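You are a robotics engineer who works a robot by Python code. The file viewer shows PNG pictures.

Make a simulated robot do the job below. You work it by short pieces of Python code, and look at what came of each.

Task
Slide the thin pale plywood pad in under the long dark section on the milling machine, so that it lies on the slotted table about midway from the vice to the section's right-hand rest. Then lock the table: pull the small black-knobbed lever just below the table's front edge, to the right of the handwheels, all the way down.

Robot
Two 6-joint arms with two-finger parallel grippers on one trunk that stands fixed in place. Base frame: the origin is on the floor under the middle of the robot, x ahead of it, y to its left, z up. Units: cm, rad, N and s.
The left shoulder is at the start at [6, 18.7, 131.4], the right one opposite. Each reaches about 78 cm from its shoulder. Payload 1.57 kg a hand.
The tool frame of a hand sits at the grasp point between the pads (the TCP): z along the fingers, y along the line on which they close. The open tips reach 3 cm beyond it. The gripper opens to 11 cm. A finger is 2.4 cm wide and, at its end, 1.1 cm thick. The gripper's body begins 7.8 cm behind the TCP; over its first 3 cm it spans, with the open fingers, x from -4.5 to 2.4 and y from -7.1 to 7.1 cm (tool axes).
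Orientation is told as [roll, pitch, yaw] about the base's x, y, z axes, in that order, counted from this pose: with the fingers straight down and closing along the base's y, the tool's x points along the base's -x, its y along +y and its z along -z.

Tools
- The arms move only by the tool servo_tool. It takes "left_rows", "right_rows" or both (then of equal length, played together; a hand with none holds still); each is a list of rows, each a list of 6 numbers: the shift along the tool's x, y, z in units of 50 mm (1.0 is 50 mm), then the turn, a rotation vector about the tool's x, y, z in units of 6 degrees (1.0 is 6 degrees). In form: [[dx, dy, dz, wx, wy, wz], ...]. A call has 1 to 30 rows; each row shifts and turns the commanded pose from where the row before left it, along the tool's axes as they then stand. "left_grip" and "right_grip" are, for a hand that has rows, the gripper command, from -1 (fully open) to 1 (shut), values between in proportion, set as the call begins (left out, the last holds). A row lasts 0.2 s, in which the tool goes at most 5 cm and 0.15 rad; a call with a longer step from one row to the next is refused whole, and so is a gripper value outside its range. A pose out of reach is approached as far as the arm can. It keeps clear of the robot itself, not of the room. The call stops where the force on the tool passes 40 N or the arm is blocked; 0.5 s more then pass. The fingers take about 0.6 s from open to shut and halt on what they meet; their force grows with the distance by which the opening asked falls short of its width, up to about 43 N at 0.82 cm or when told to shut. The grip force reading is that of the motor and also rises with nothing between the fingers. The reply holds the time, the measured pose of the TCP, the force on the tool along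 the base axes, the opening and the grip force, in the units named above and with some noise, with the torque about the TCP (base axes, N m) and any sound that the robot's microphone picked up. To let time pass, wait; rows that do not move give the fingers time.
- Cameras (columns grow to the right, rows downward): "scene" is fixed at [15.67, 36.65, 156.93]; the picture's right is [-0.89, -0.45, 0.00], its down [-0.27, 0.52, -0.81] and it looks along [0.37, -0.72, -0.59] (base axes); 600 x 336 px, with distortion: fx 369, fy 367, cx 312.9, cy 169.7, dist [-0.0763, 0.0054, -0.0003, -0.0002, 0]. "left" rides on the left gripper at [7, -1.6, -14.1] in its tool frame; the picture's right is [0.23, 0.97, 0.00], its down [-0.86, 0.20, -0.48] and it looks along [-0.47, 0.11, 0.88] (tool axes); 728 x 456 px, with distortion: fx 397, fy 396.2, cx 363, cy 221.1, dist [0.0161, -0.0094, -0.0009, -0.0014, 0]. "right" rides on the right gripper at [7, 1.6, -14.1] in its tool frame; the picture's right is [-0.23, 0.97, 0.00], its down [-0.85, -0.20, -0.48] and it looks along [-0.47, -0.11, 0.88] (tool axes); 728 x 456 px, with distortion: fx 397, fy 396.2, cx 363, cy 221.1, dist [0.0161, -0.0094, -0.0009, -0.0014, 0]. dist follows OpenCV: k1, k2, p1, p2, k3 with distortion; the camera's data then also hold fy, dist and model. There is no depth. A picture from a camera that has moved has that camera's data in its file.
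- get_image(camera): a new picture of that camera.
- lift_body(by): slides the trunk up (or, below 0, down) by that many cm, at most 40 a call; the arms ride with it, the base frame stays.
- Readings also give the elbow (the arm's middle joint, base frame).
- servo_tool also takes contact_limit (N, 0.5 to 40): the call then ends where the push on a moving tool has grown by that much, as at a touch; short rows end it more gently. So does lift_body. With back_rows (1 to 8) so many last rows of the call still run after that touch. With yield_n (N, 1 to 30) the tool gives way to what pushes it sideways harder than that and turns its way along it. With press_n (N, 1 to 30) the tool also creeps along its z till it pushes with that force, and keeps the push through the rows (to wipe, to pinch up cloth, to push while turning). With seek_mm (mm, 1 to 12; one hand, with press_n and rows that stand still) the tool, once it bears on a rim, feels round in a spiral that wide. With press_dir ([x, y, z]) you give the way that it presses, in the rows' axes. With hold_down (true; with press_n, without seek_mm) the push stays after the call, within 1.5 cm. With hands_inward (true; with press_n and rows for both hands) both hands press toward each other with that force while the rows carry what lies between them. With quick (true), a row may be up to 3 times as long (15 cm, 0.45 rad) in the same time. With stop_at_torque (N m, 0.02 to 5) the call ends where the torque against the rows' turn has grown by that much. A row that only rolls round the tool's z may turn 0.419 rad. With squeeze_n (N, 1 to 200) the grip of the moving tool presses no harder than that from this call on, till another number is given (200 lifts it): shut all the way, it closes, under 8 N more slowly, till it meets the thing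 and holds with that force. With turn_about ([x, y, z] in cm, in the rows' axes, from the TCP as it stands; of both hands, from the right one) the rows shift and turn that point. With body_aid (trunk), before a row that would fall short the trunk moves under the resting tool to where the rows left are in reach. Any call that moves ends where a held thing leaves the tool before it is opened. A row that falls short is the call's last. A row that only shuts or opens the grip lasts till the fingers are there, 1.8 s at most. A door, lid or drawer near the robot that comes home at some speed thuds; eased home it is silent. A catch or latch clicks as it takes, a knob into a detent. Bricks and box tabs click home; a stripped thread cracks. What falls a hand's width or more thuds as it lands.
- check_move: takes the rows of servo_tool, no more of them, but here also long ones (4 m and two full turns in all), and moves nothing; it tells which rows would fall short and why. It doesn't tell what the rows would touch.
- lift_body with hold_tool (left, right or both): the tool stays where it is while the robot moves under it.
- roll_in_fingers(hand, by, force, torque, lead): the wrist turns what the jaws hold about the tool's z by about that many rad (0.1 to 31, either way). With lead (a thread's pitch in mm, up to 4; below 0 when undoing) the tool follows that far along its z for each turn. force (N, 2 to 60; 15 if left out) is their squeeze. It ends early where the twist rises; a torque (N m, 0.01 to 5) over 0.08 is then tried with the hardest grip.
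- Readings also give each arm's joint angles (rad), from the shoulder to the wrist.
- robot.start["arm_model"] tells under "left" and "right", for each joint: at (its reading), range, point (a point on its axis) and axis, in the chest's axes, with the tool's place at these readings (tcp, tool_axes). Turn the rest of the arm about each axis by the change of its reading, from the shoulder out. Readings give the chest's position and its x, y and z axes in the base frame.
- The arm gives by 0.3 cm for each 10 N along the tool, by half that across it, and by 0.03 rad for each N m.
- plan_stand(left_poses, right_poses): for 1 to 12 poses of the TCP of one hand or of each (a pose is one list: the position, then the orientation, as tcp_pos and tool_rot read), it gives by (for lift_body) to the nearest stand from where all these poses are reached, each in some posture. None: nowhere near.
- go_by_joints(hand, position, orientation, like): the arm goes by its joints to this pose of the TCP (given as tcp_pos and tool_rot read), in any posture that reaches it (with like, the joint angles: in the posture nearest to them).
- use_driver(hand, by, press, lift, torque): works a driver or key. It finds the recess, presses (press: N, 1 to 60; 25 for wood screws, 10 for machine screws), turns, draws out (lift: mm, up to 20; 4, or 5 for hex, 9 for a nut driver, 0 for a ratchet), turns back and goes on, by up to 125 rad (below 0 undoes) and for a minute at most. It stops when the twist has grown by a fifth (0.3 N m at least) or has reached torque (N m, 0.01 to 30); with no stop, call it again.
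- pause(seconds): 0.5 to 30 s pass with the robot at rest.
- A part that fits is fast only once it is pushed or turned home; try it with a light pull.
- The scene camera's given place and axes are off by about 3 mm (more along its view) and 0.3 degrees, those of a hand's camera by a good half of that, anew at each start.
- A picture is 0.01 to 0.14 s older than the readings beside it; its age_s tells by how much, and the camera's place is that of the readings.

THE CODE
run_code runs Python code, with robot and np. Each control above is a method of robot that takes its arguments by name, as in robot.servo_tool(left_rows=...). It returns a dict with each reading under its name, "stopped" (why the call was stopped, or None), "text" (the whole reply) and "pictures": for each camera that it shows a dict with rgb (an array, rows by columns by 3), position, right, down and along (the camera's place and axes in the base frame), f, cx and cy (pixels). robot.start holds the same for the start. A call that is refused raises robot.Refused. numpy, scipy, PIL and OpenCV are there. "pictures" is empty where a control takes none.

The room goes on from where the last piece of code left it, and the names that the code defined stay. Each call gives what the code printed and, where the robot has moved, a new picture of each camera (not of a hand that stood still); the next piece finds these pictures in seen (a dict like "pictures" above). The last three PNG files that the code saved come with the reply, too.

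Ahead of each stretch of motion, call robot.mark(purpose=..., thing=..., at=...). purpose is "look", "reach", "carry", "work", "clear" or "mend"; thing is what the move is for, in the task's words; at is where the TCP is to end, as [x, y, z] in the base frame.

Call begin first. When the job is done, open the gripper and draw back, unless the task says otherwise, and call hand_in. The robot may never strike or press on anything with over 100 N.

Request:
begin()

```text
The code runs in /workdir/runs/start0.
time: 0.0
left_tcp_pos: [34.45, 2.22, 129.68]
left_tool_rot: [0.0, 0.003, -0.001]
left_ft_force: [0.0, -0.3, 1.0]
left_moment: [-0.03, 0.0, -0.05]
left_grip_width: 11.01
left_grasp_force: 0.1
left_joint angles: [-0.525, 0.161, 0.0, 1.745, 0.0, 1.234, 0.525]
left_elbow: [12.62, 14.6, 158.92]
right_tcp_pos: [47.88, -32.62, 124.31]
right_tool_rot: [0.001, 0.001, -0.001]
right_ft_force: [0.5, 0.4, 0.3]
right_moment: [-0.01, 0.02, 0.02]
right_grip_width: 11.0
right_grasp_force: 0.0
right_joint angles: [0.319, 0.604, 0.0, 1.271, 0.0, 1.267, -0.318]
right_elbow: [23.91, -24.49, 152.82]
trunk travel left (down, up): [-84.2, 14.8]
chest position: [0.06, -0.18, 131.25]
chest axes: [[1.0, -0.0004, -0.0012], [0.0004, 1.0, 0.0008], [0.0012, -0.0008, 1.0]]
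at 0 s; pictures: scene, right, left
```

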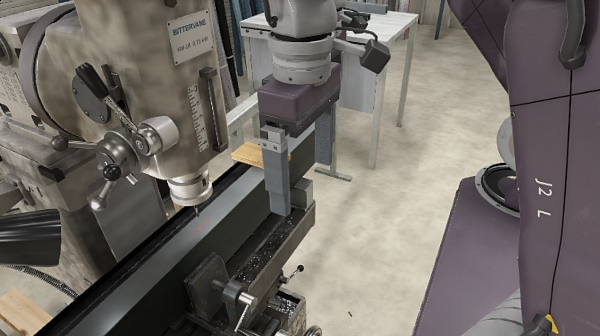

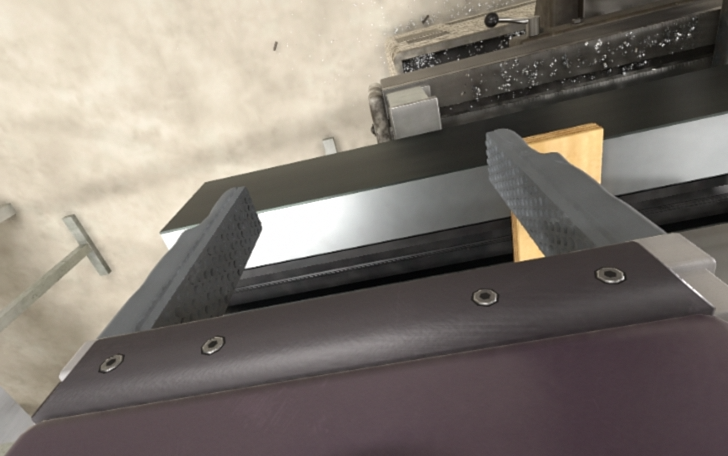

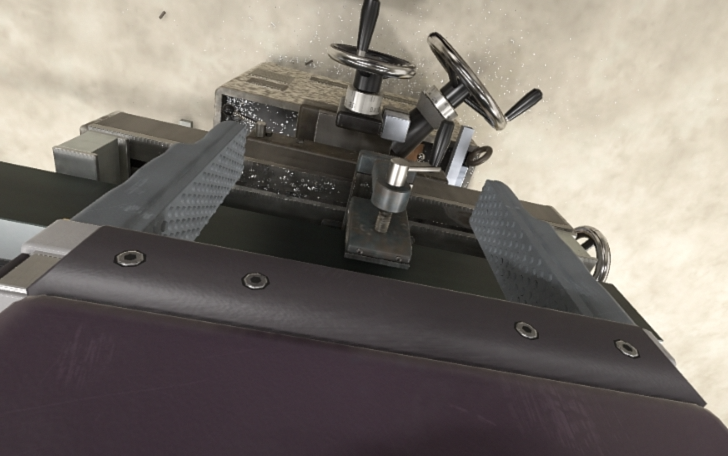

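```python
import cv2, numpy as np
from PIL import Image
S=robot.start
print(S.keys())
P=S['pictures']
for k,v in P.items():
    print(k,{a:(b if a!='rgb' else b.shape) for a,b in v.items()})
print(S['arm_model'])
def save(pic,name,box=None,sc=3):
    im=pic['rgb'] if isinstance(pic,dict) else pic
    im=np.asarray(im).astype(np.uint8)
    if box is None: box=(0,0,im.shape[1],im.shape[0])
    x0,y0,x1,y1=box
    c=cv2.resize(im[y0:y1,x0:x1],None,fx=sc,fy=sc,interpolation=cv2.INTER_CUBIC)
    Image.fromarray(c).save(name)
save(P['scene'],'scene.png',sc=3)
save(P['right'],'right.png',sc=2.5)
save(P['left'],'left.png',sc=2.5)
```

```text
dict_keys(['stopped', 'text', 'time', 'left_tcp_pos', 'left_tool_rot', 'left_ft_force', 'left_moment', 'left_grip_width', 'left_grasp_force', 'left_joint angles', 'left_elbow', 'right_tcp_pos', 'right_tool_rot', 'right_ft_force', 'right_moment', 'right_grip_width', 'right_grasp_force', 'right_joint angles', 'right_elbow', 'trunk travel left (down, up)', 'chest position', 'chest axes', 'pictures', 'arm_model'])
scene {'position': array([ 15.67,  36.65, 156.93]), 'right': array([-0.8913, -0.4535,  0.    ]), 'down': array([-0.2656,  0.5221, -0.8104]), 'along': array([ 0.3675, -0.7223, -0.5858]), 'f': 369.0, 'cx': 312.9, 'cy': 169.7, 'fy': 367.0, 'dist': array([-0.0763,  0.0054, -0.0003, -0.0002,  0.    ]), 'model': 'radial', 'age_s': 0.082, 'rgb': (336, 600, 3)}
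right {'position': array([ 41.08, -31.05, 138.57]), 'right': array([2.281e-01, 9.737e-01, 5.000e-04]), 'down': array([ 0.8552, -0.2006,  0.4781]), 'along': array([ 0.4656, -0.1086, -0.8784]), 'f': 397.0, 'cx': 363.0, 'cy': 221.1, 'fy': 396.2, 'dist': array([ 0.0161, -0.0094, -0.0009, -0.0014,  0.    ]), 'model': 'radial', 'age_s': 0.04, 'rgb': (456, 728, 3)}
left {'position': array([ 27.56,   0.66, 143.76]), 'right': array([-0.226 ,  0.9741,  0.0013]), 'down': array([0.8562, 0.198 , 0.4771]), 'along': array([ 0.4646,  0.109 , -0.8788]), 'f': 397.0, 'cx': 363.0, 'cy': 221.1, 'fy': 396.2, 'dist': array([ 0.0161, -0.0094, -0.0009, -0.0014,  0.    ]), 'model': 'radial', 'age_s': 0.02, 'rgb': (456, 728, 3)}
{'left': {'at': [-0.52552, 0.16057, 0.0, 1.7462, 0.00035, 1.23482, 0.525], 'range': [[-2.25147, 2.25147], [-0.31416, 2.70526], [0.0, 0.0], [0.03491, 2.56563], [-2.86234, 2.86234], [-0.95993, 2.00713], [-3.00197, 3.00197]], 'point': [[5.86, 18.83, -9.97], [5.85, 18.84, 0.03], [7.02, 18.16, 8.49], [12.62, 14.92, 27.7], [20.14, 10.56, 28.22], [34.1, 2.46, 22.6], [34.11, 2.45, 15.6]], 'axis': [[-0.0012, 0.0008, 1.0], [0.5017, 0.8651, -0.0001], [0.0, 0.0, 0.0], [0.5017, 0.8651, -0.0001], [-0.8171, 0.4739, 0.3284], [0.5016, 0.8651, -0.0004], [-0.001, 0.001, 1.0]], 'slides': [False, False, False, False, False, False, False], 'tcp': [34.13, 2.43, -1.7], 'tool_axes': [[-1.0, 0.0004, -0.001], [0.0004, 1.0, -0.001], [0.001, -0.001, -1.0]]}, 'right': {'at': [0.31852, 0.60388, 0.0, 1.2706, 0.0, 1.26711, -0.31817], 'range': [[-2.25147, 2.25147], [-0.31416, 2.70526], [0.0, 0.0], [0.03491, 2.56563], [-2.86234, 2.86234], [-0.95993, 2.00713], [-3.00197, 3.00197]], 'point': [[5.86, -18.64, -9.95], [5.85, -18.63, 0.05], [10.46, -20.15, 7.12], [23.84, -24.56, 21.7], [32.07, -27.28, 22.49], [47.57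, -32.39, 17.4], [47.57, -32.39, 10.4]], 'axis': [[0.0012, -0.0008, -1.0], [0.3132, 0.9497, -0.0004], [0.0, 0.0, 0.0], [0.3132, 0.9497, -0.0004], [0.9065, -0.2991, -0.2978], [0.3132, 0.9497, -0.0004], [0.001, -0.0008, -1.0]], 'slides': [False, False, False, False, False, False, False], 'tcp': [47.59, -32.41, -6.9], 'tool_axes': [[-1.0, 0.0004, -0.001], [0.0004, 1.0, -0.0008], [0.001, -0.0008, -1.0]]}}
at 0 s; pictures: scene.png, right.png, left.png
```

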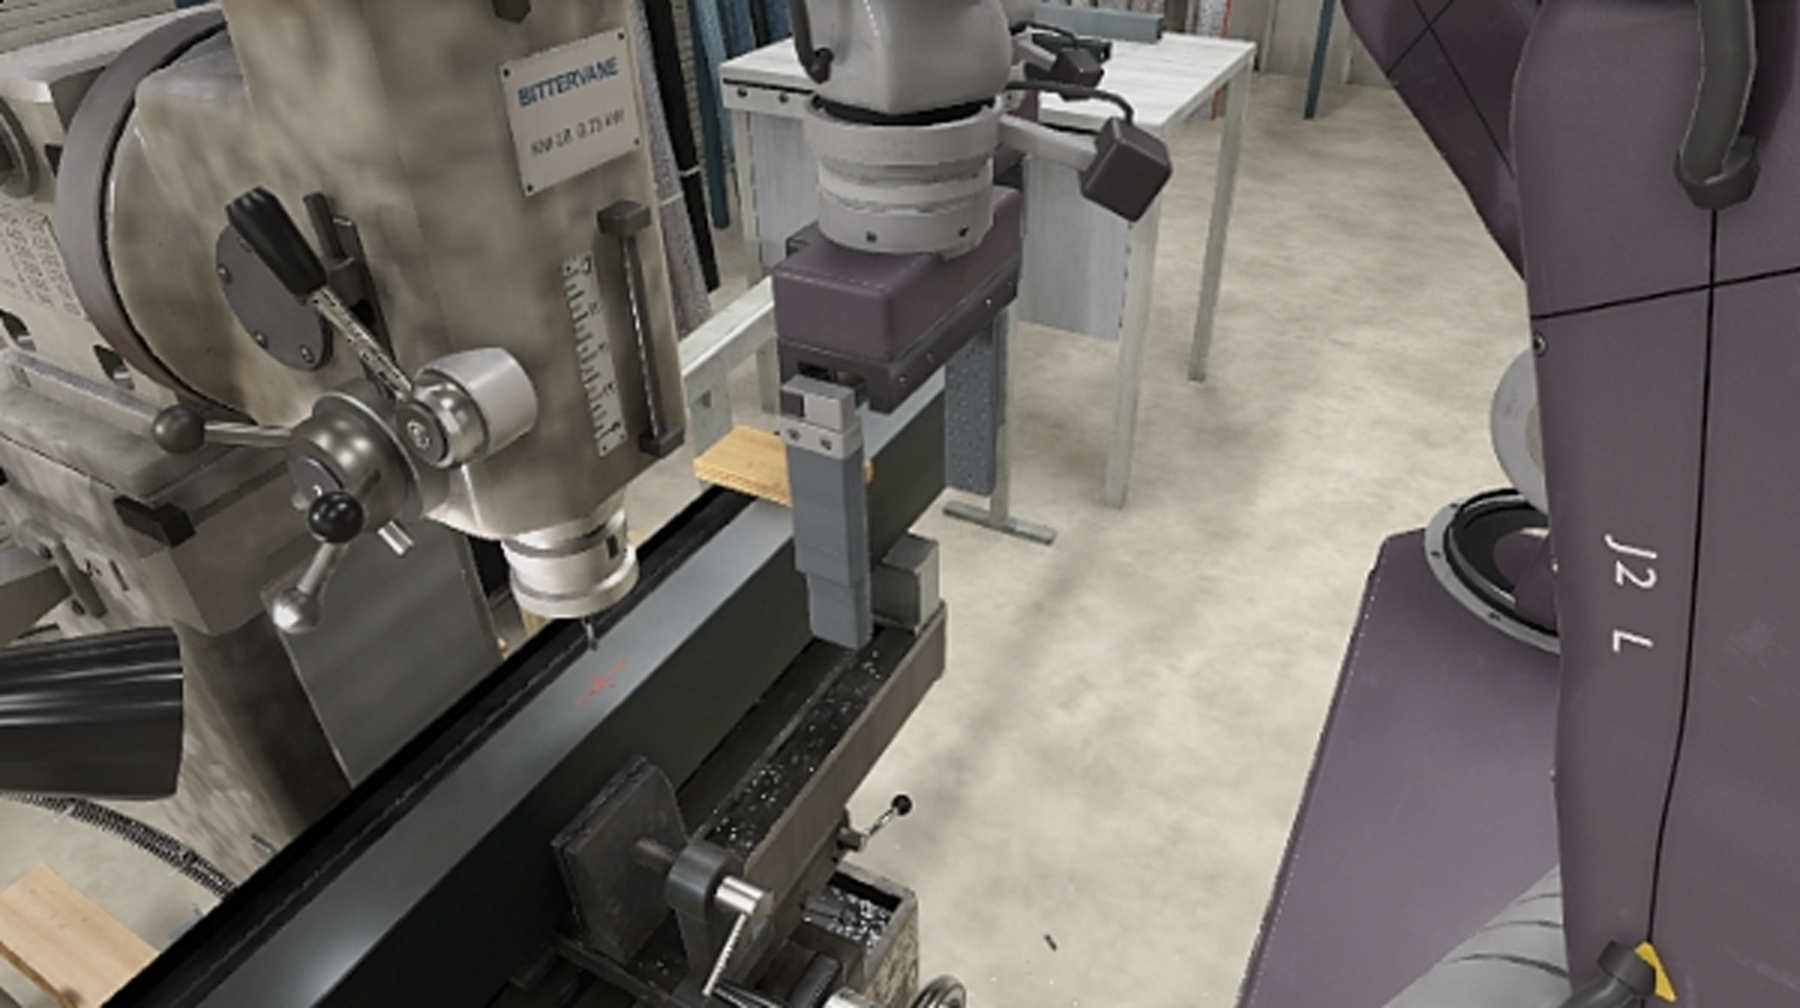

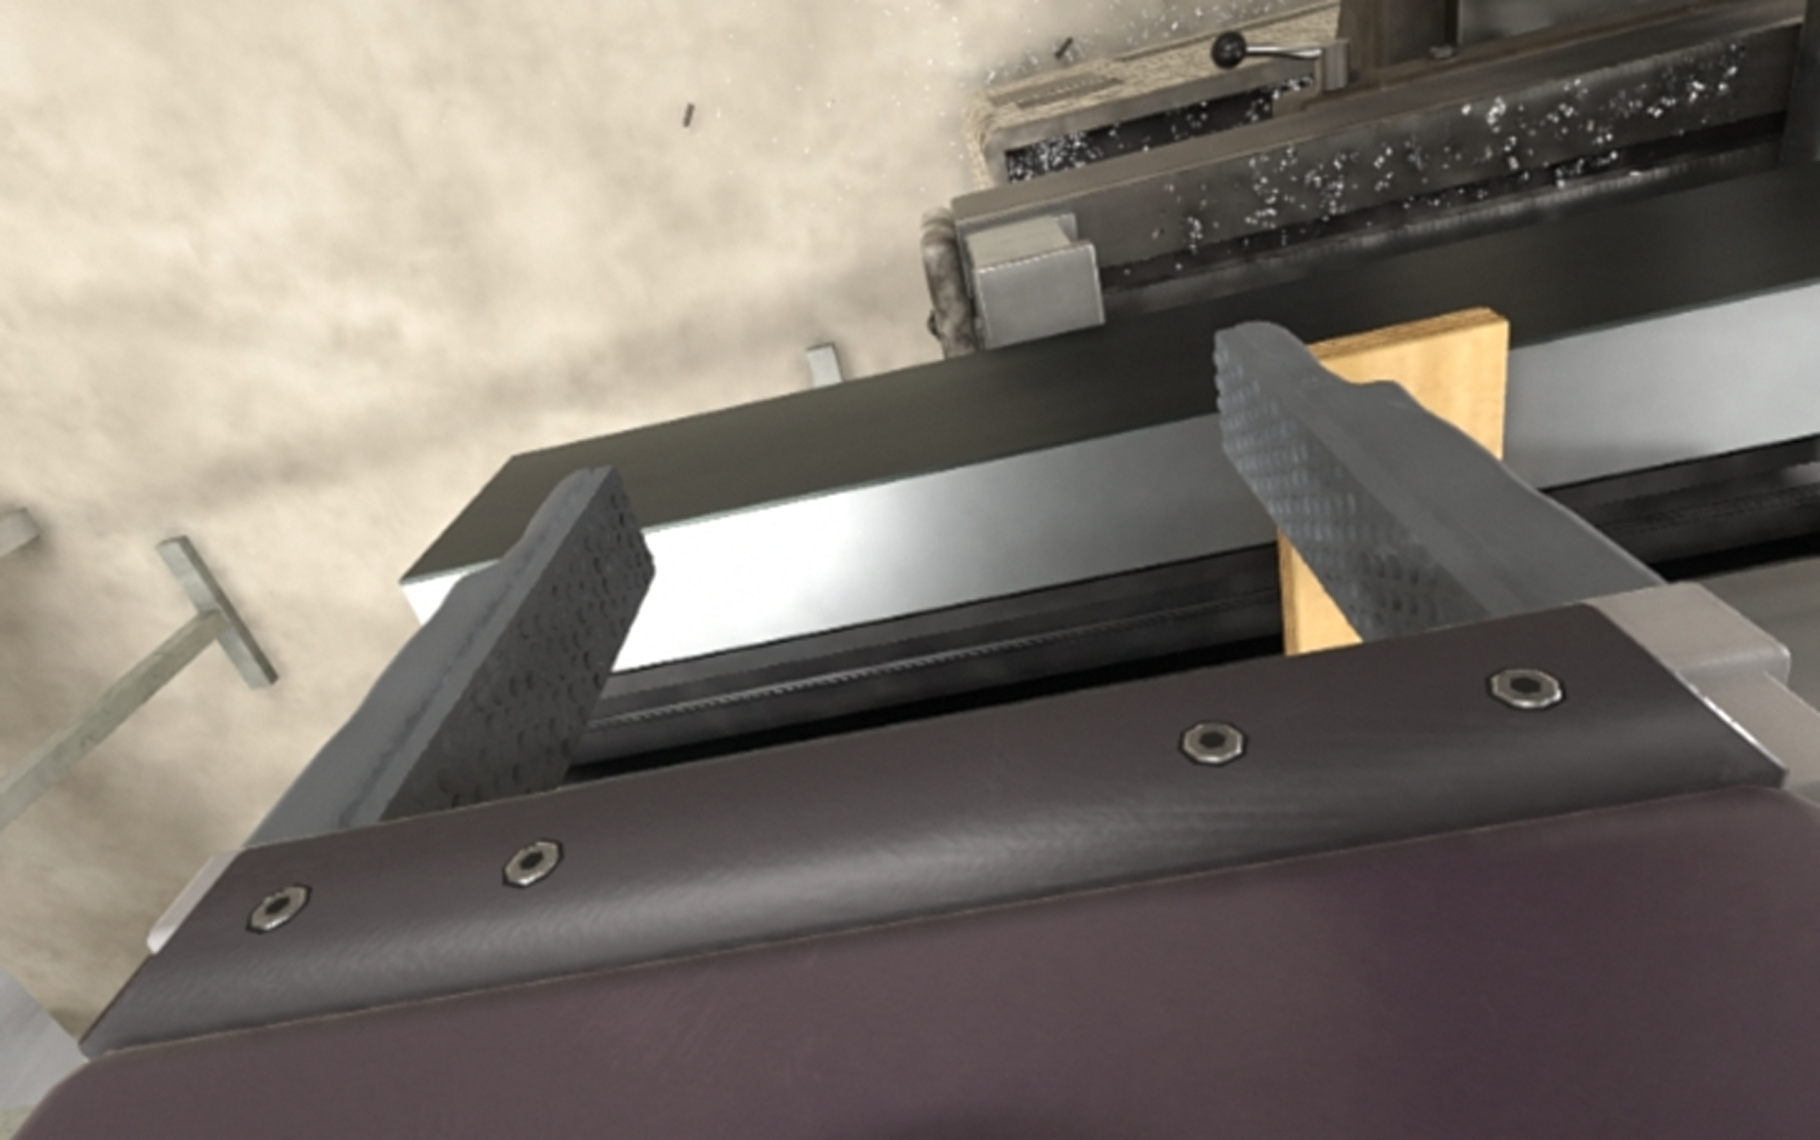

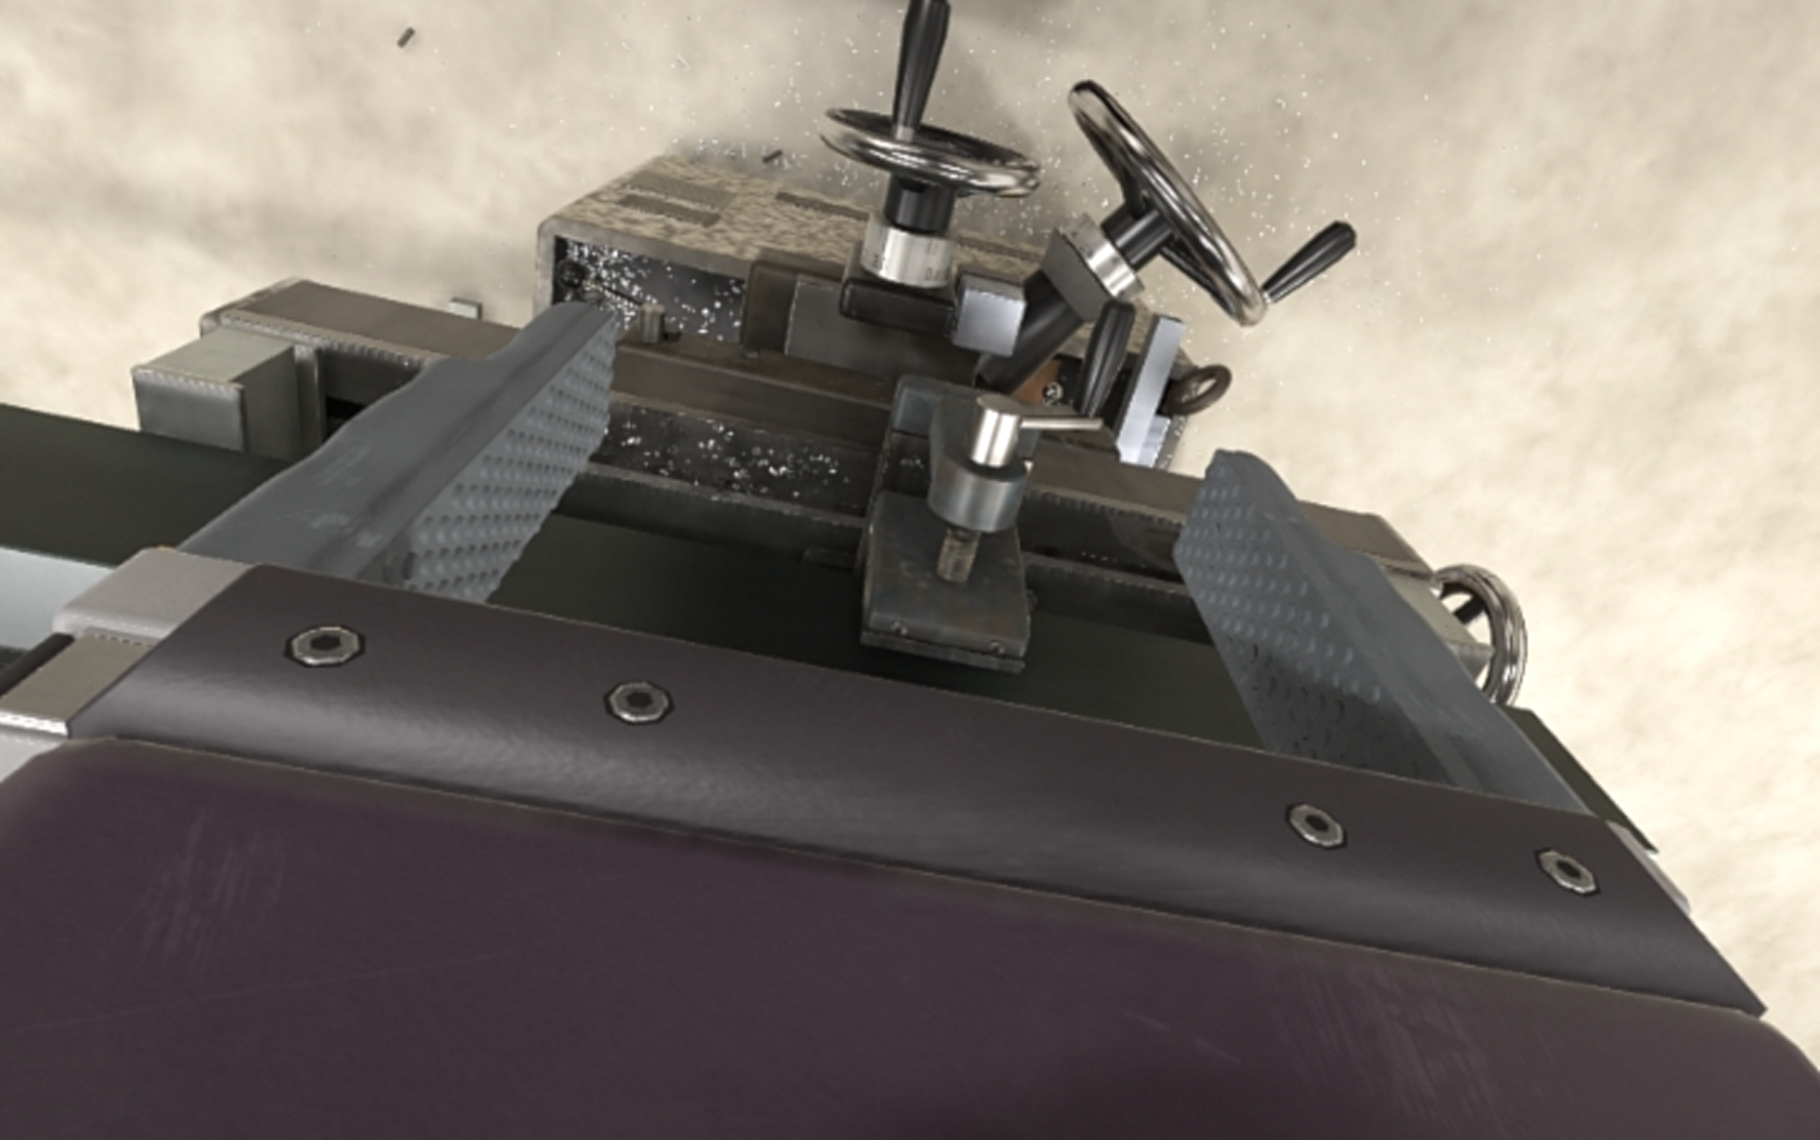

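```python
def K(p): return np.array([[p['f'],0,p['cx']],[0,p['fy'],p['cy']],[0,0,1.]])
def Rc(p):
    M=np.stack([p['right'],p['down'],p['along']],1)
    U,_,Vt=np.linalg.svd(M); return U@Vt
def ray(p,u,v):
    n=cv2.undistortPoints(np.array([[[u,v]]],float),K(p),np.array(p['dist'],float))[0,0]
    d=Rc(p)@np.array([n[0],n[1],1.]); return np.array(p['position'],float),d/np.linalg.norm(d)
def proj(p,X):
    X=np.atleast_2d(np.array(X,float)); c=(X-p['position'])@Rc(p)
    return cv2.projectPoints(c,np.zeros(3),np.zeros(3),K(p),np.array(p['dist'],float))[0][:,0]
def tri(*obs):
    A=np.zeros((3,3));b=np.zeros(3);rs=[]
    for p,u,v in obs:
        o,d=ray(p,u,v);M=np.eye(3)-np.outer(d,d);A+=M;b+=M@o;rs.append((o,M))
    X=np.linalg.solve(A,b)
    return X.round(2),[round(float(np.linalg.norm(M@(X-o))),2) for o,M in rs]
def hit(p,u,v,ax,val):
    o,d=ray(p,u,v);return (o+d*(val-o[ax])/d[ax]).round(2)
def avg(cam,n=6):
    ps=[robot.get_image(camera=cam)['pictures'][cam] for i in range(n)]
    q=dict(ps[-1]);q['rgb']=np.mean([np.asarray(p['rgb'],float) for p in ps],0)
    for k in ['position','right','down','along']: q[k]=np.mean([p[k] for p in ps],0)
    return q
def zoom(p,name,box,sc=6,gamma=1.0,step=10,pts=None,lines=None):
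    im=np.asarray(p['rgb'],float)/255
    im=(np.clip(im,0,1)**gamma*255).astype(np.float32)
    x0,y0,x1,y1=box
    c=cv2.resize(im[y0:y1,x0:x1],None,fx=sc,fy=sc,interpolation=cv2.INTER_CUBIC)
    c=np.clip(c,0,255).astype(np.uint8).copy()
    f=lambda u,v:(int(round((u-x0+.5)*sc-.5)),int(round((v-y0+.5)*sc-.5)))
    for u in range((x0//step+1)*step,x1,step):
        a=f(u,y0)[0];cv2.line(c,(a,0),(a,8),(255,255,0),1);cv2.putText(c,str(u),(a-12,20),0,.4,(255,255,0),1)
        for v in range((y0//step+1)*step,y1,step): cv2.circle(c,f(u,v),1,(0,255,255),-1)
    for v in range((y0//step+1)*step,y1,step):
        a=f(x0,v)[1];cv2.line(c,(0,a),(8,a),(255,255,0),1);cv2.putText(c,str(v),(10,a+4),0,.4,(255,255,0),1)
    if pts is not None:
        for u,v in proj(p,pts): cv2.circle(c,f(u,v),4,(255,0,0),1)
    if lines is not None:
        for A,B in lines:
            X=np.linspace(A,B,30); X=X[((X-p['position'])@Rc(p))[:,2]>1]
            if len(X)<2: continue
            cc=(X-p['position'])@Rc(p); X=X[np.hypot(cc[:,0],cc[:,1])/cc[:,2]<1.5]
            if len(X)<2: continue
            uv=proj(p,X)
            for i in range(len(uv)-1): cv2.line(c,f(*uv[i]),f(*uv[i+1]),(255,0,0),1)
    Image.fromarray(c).save(name)
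s0=avg('scene');r0=avg('right');l0=avg('left')
zoom(s0,'a.png',(170,120,340,336),6,0.65)
zoom(r0,'b.png',(360,0,728,280),5,0.65,20)
zoom(l0,'c.png',(30,70,440,290),4,0.65,20)
```

```text
at 0 s; pictures: a.png, b.png, c.png
```

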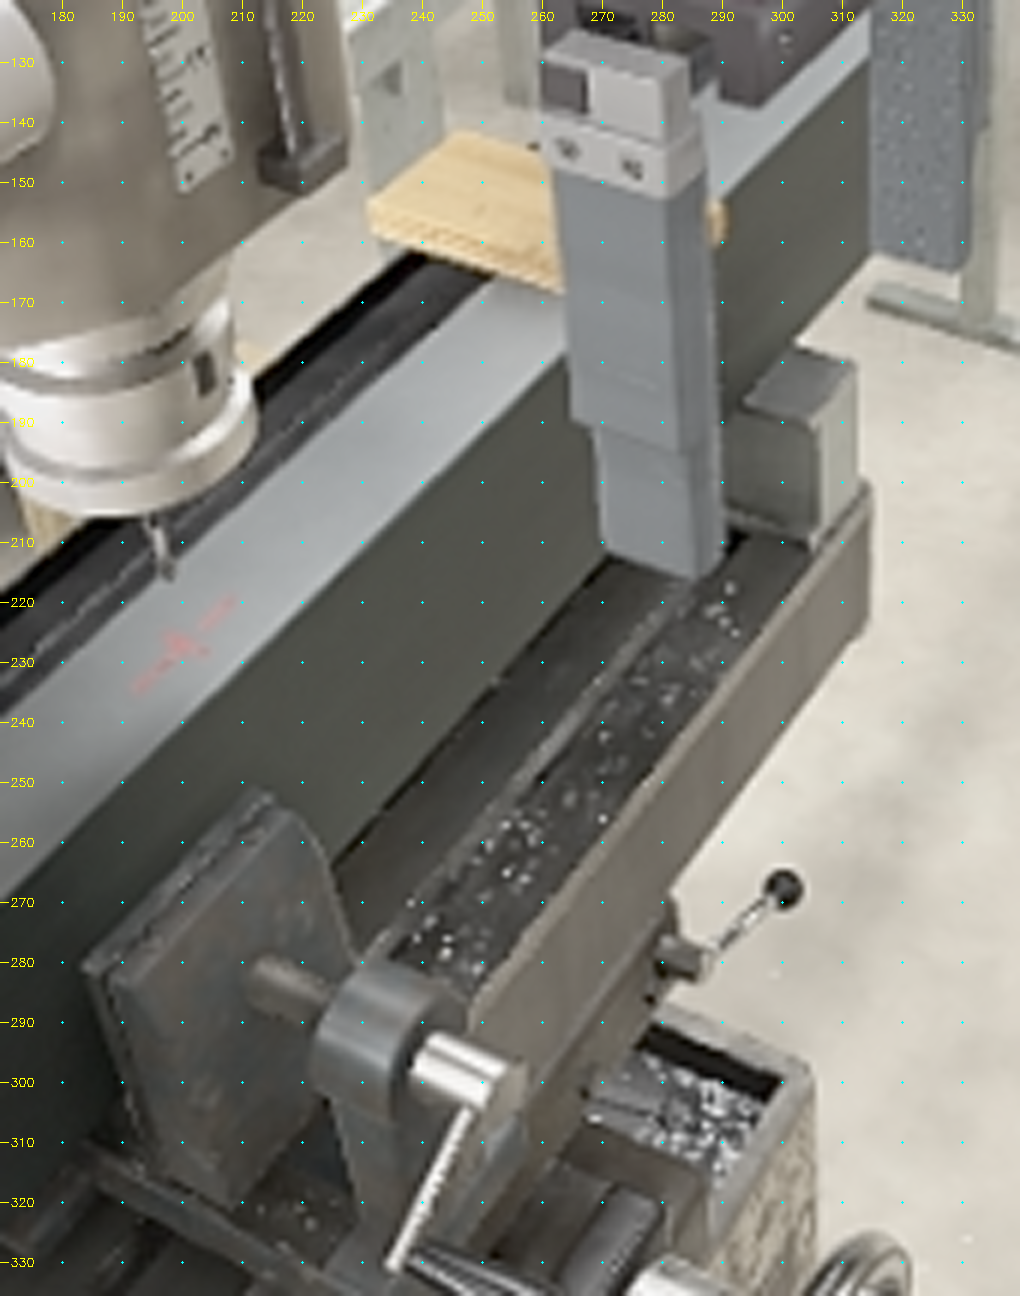

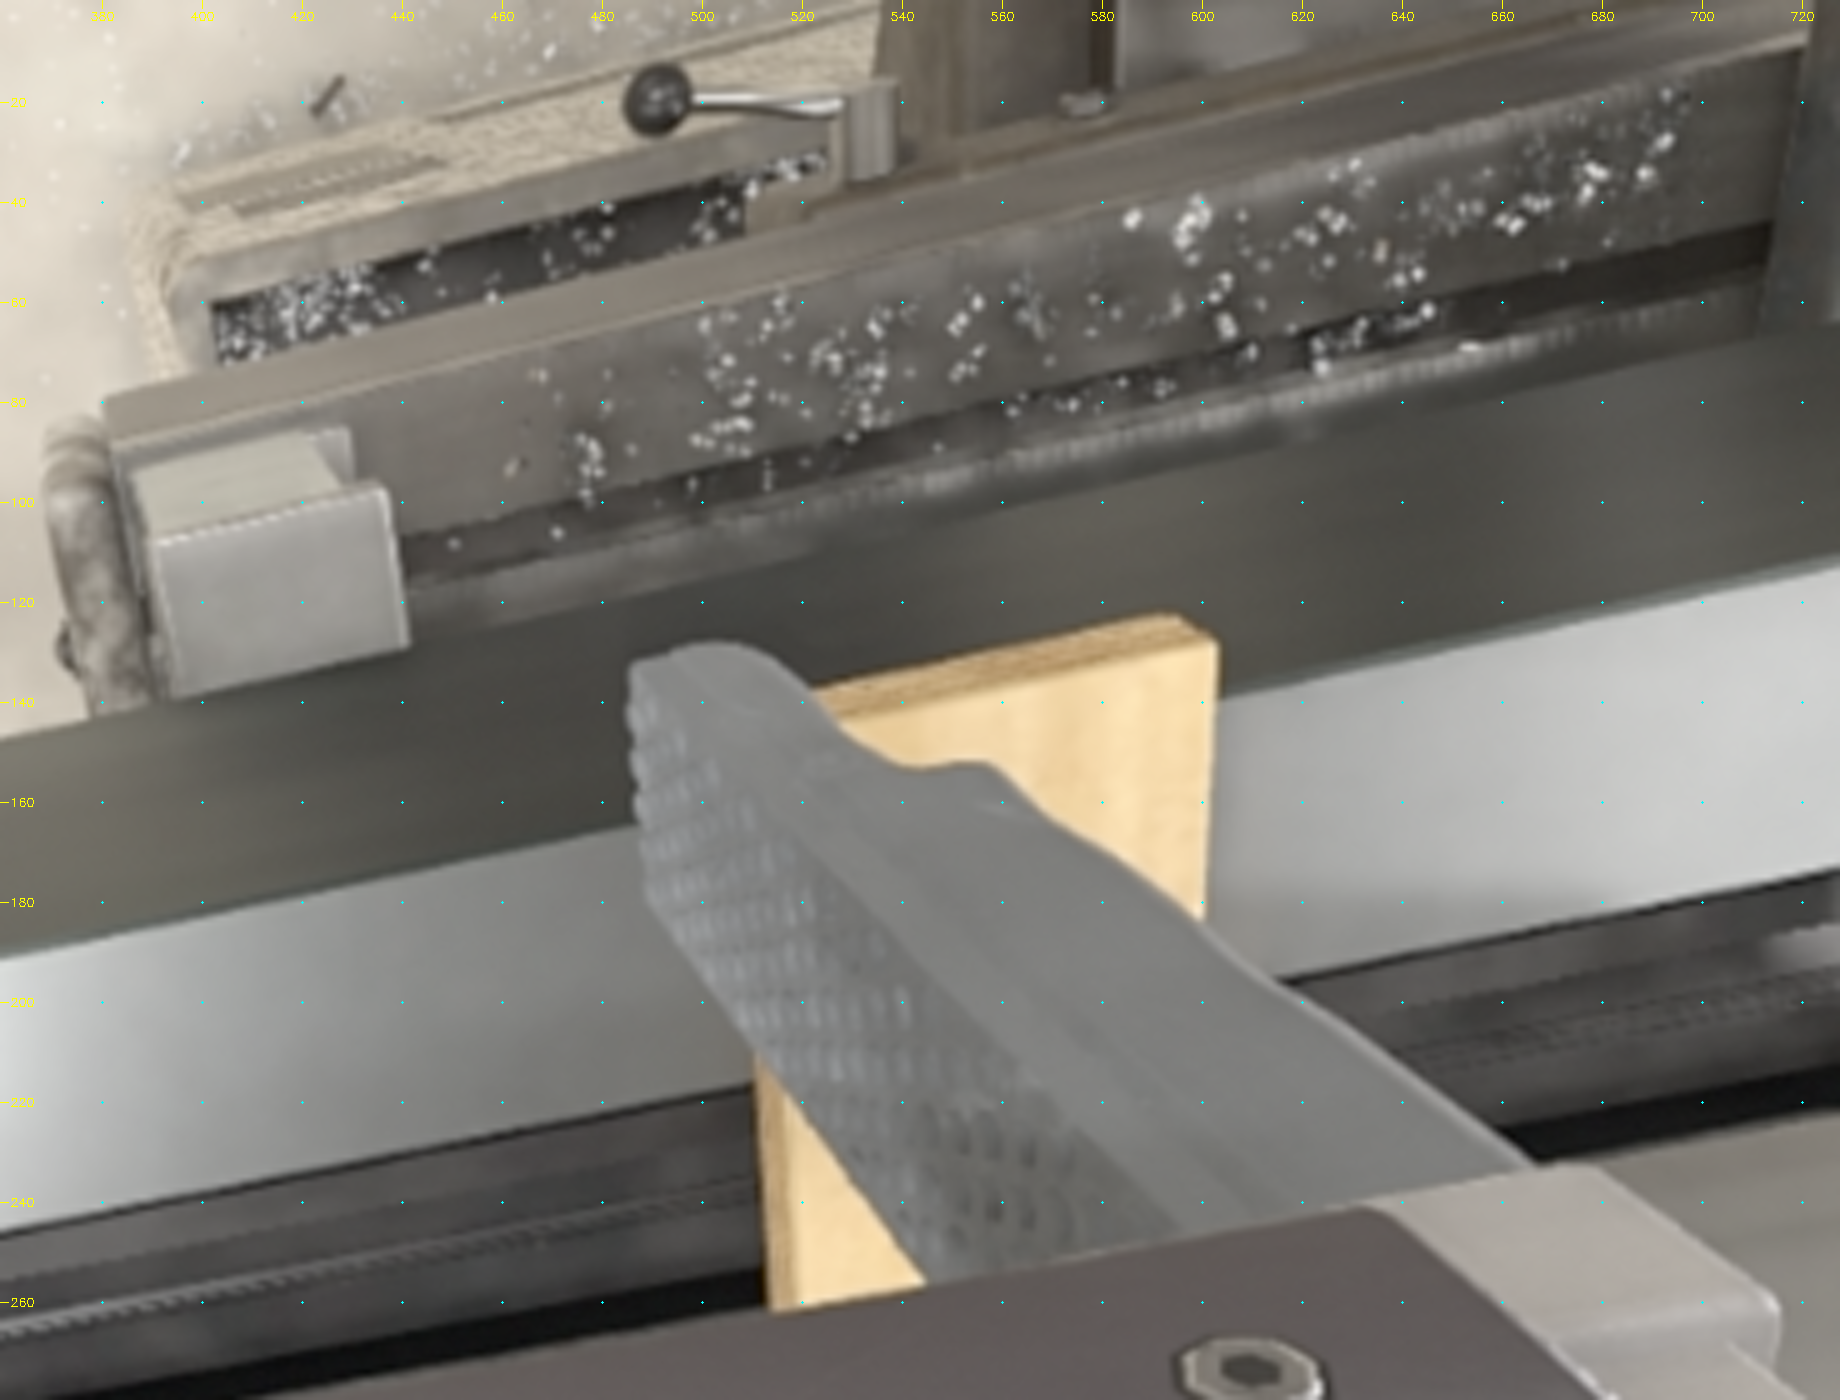

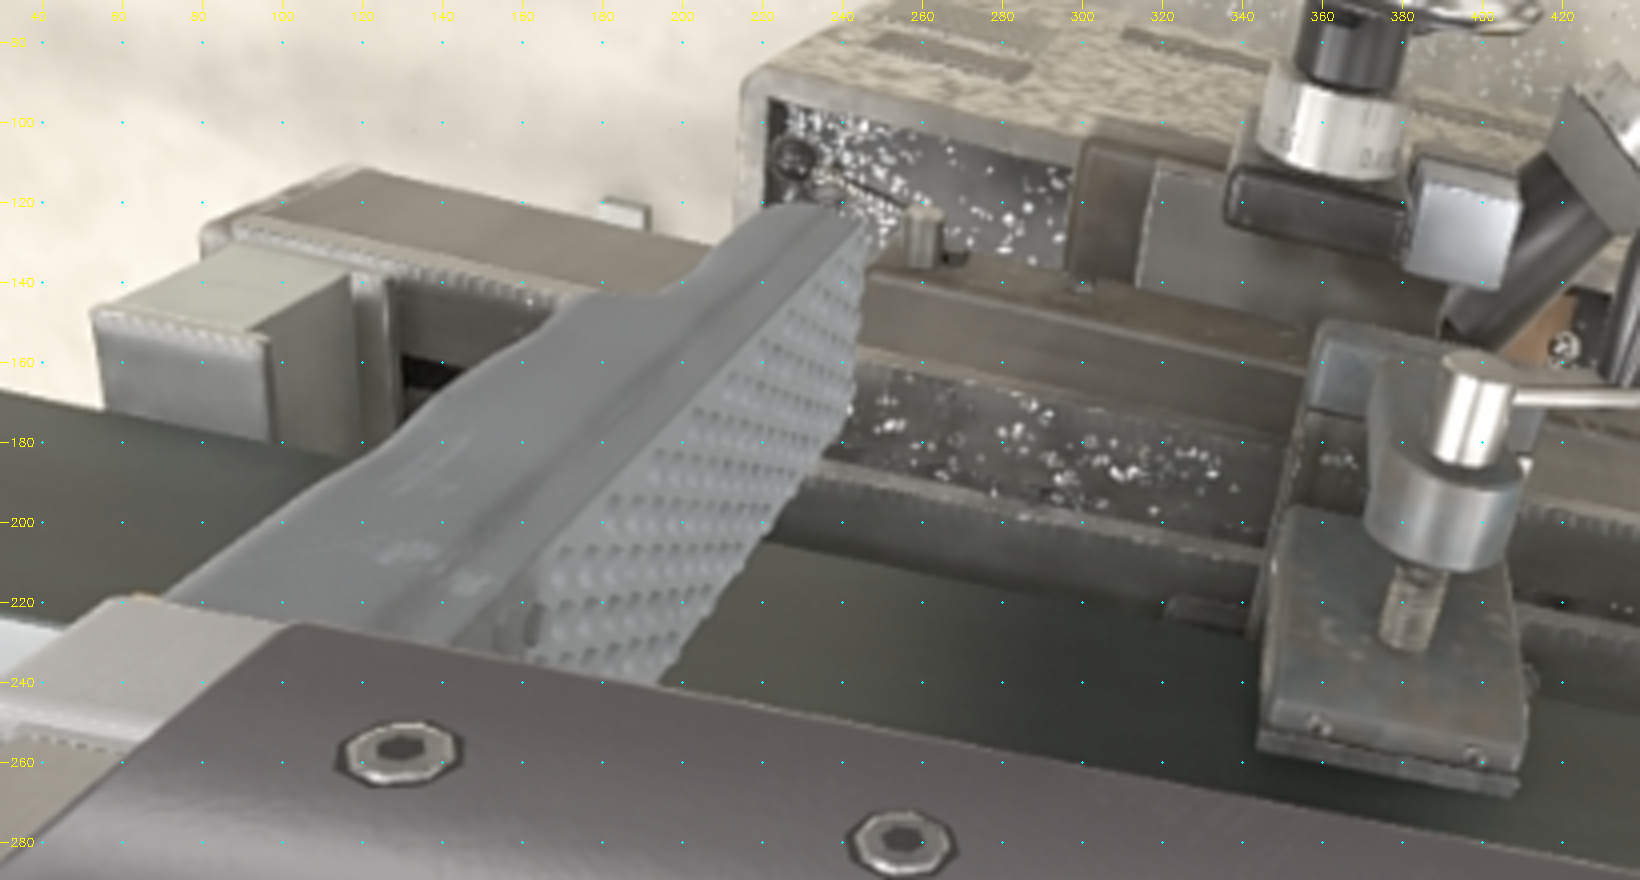

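```python
print('knob',tri((s0,300.3,267.8),(r0,491.2,19.6),(l0,228,109.5)))
print('hub front',tri((s0,287,280.3),(r0,533.5,17),(l0,260.5,122)))
print('hub back',tri((s0,280,278),(r0,533.5,34),(l0,260,135)))
print('rest top front-left',tri((s0,305.5,189.5),(r0,437,96.5),(l0,97,154.5)))
print('rest top front-right',tri((s0,312.3,180),(r0,390,108),(l0,52.5,147.5)))
print('rest base front-left',tri((s0,305,210),(r0,429.5,85.5),(l0,126,139)))
print('table top front-right',tri((s0,314.5,201),(r0,382,89),(l0,81,126)))
```

```text
knob (array([ 46.05, -15.88,  82.45]), [0.1, 0.39, 0.32])
hub front (array([ 46.9 , -10.83,  82.72]), [0.04, 0.45, 0.45])
hub back (array([ 48.93, -10.77,  82.5 ]), [0.07, 0.4, 0.34])
rest top front-left (array([ 49.81, -25.97,  99.24]), [0.2, 0.44, 0.3])
rest top front-right (array([ 50.04, -30.6 ,  99.14]), [0.08, 0.28, 0.3])
rest base front-left (array([ 49.95, -25.82,  92.63]), [0.2, 0.5, 0.31])
table top front-right (array([ 49.48, -31.07,  92.19]), [0.37, 0.3, 0.59])
at 0 s; pictures: none, as the robot has not moved
```

```python
def plane(p,a,b):
    o,d1=ray(p,*a);_,d2=ray(p,*b);n=np.cross(d1,d2);n/=np.linalg.norm(n);return n,n@o
def line_at(pl,ys):
    out=[]
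    for y in ys:
        A=np.array([[n[0],n[2]] for n,c in pl]);b=np.array([c-n[1]*y for n,c in pl])
        s=np.linalg.lstsq(A,b,rcond=None)[0];out.append((y,s.round(2),(A@s-b).round(2)))
    return out
print('sec low',line_at([plane(r0,(360,147),(700,66)),plane(s0,(225,263.5),(314,162.5)),plane(l0,(30,166.5),(340,228.5))],[-30,-15,0]))
print('sec top front',line_at([plane(r0,(360,191.5),(727,113)),plane(s0,(170,269),(314,129)),plane(l0,(0,220),(45,226.5))],[-30,-15,0]))
print('sec top front',line_at([plane(r0,(360,191.5),(727,113)),plane(s0,(170,269),(314,129))],[-30,-15,0]))
print('table edge',line_at([plane(r0,(385,88),(720,7.5)),plane(s0,(249,288),(314,203)),plane(l0,(90,127),(350,180))],[-30,-15,0]))
for z in [109,110,111,112,113,114]:
    print(z,'r FL',hit(r0,603,128,2,z),'r L',hit(r0,600,183,2,z),'r R',hit(r0,518,260,2,z),hit(r0,517,222,2,z),'r F',hit(r0,528,144,2,z),'| s BL',hit(s0,231,153.5,2,z),'BR',hit(s0,246,141.5,2,z),'FR',hit(s0,290.5,154,2,z),'l',hit(l0,64,218,2,z))
zoom(s0,'a.png',(220,130,300,185),14,1,5)
zoom(s0,'b.png',(0,0,300,336),4,0.65,20)
zoom(l0,'c.png',(300,0,728,300),4,0.65,20)
```

```text
sec low [(-30, array([53.78, 97.89]), array([-0.04,  0.14,  0.18])), (-15, array([53.56, 98.19]), array([-0.03,  0.1 ,  0.13])), (0, array([53.34, 98.48]), array([-0.02,  0.06,  0.08]))]
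sec top front [(-30, array([ 54.28, 108.43]), array([ 0.  , -0.01, -0.02])), (-15, array([ 54.57, 107.61]), array([-0.08,  0.3 ,  0.38])), (0, array([ 54.87, 106.78]), array([-0.17,  0.62,  0.78]))]
sec top front [(-30, array([ 54.29, 108.4 ]), array([-0.,  0.])), (-15, array([ 54.31, 108.43]), array([-0.,  0.])), (0, array([ 54.32, 108.45]), array([-0.,  0.]))]
table edge [(-30, array([49.93, 90.58]), array([-0.01,  0.01,  0.02])), (-15, array([50.06, 90.05]), array([-0.03,  0.07,  0.1 ])), (0, array([50.18, 89.52]), array([-0.05,  0.13,  0.17]))]
109 r FL [ 53.13 -15.36 109.  ] r L [ 57.72 -15.35 109.  ] r R [ 63.8 -22.1 109. ] [ 59.83 -22.   109.  ] r F [ 53.09 -20.87 109.  ] | s BL [ 66.04 -19.52 109.  ] BR [ 66.04 -25.63 109.  ] FR [ 53.33 -25.72 109.  ] l [ 52.24 -23.72 109.  ]
110 r FL [ 52.72 -15.89 110.  ] r L [ 57.15 -15.88 110.  ] r R [ 63.03 -22.4  110.  ] [ 59.19 -22.31 110.  ] r F [ 52.68 -21.21 110.  ] | s BL [ 64.98 -18.35 110.  ] BR [ 64.99 -24.33 110.  ] FR [ 52.54 -24.42 110.  ] l [ 51.53 -23.02 110.  ]
111 r FL [ 52.31 -16.42 111.  ] r L [ 56.59 -16.41 111.  ] r R [ 62.26 -22.7  111.  ] [ 58.56 -22.61 111.  ] r F [ 52.28 -21.55 111.  ] | s BL [ 63.93 -17.17 111.  ] BR [ 63.94 -23.04 111.  ] FR [ 51.76 -23.11 111.  ] l [ 50.82 -22.31 111.  ]
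112 r FL [ 51.9  -16.95 112.  ] r L [ 56.03 -16.94 112.  ] r R [ 61.49 -23.01 112.  ] [ 57.93 -22.92 112.  ] r F [ 51.87 -21.9  112.  ] | s BL [ 62.88 -16.   112.  ] BR [ 62.89 -21.74 112.  ] FR [ 50.97 -21.81 112.  ] l [ 50.11 -21.61 112.  ]
113 r FL [ 51.5  -17.48 113.  ] r L [ 55.47 -17.47 113.  ] r R [ 60.72 -23.31 113.  ] [ 57.29 -23.22 113.  ] r F [ 51.47 -22.24 113.  ] | s BL [ 61.83 -14.83 113.  ] BR [ 61.84 -20.44 113.  ] FR [ 50.18 -20.51 113.  ] l [ 49.4  -20.91 113.  ]
114 r FL [ 51.09 -18.01 114.  ] r L [ 54.9 -18.  114. ] r R [ 59.96 -23.61 114.  ] [ 56.66 -23.53 114.  ] r F [ 51.06 -22.59 114.  ] | s BL [ 60.78 -13.66 114.  ] BR [ 60.79 -19.14 114.  ] FR [ 49.4  -19.21 114.  ] l [ 48.69 -20.21 114.  ]
at 0 s; pictures: a.png, b.png, c.png
```

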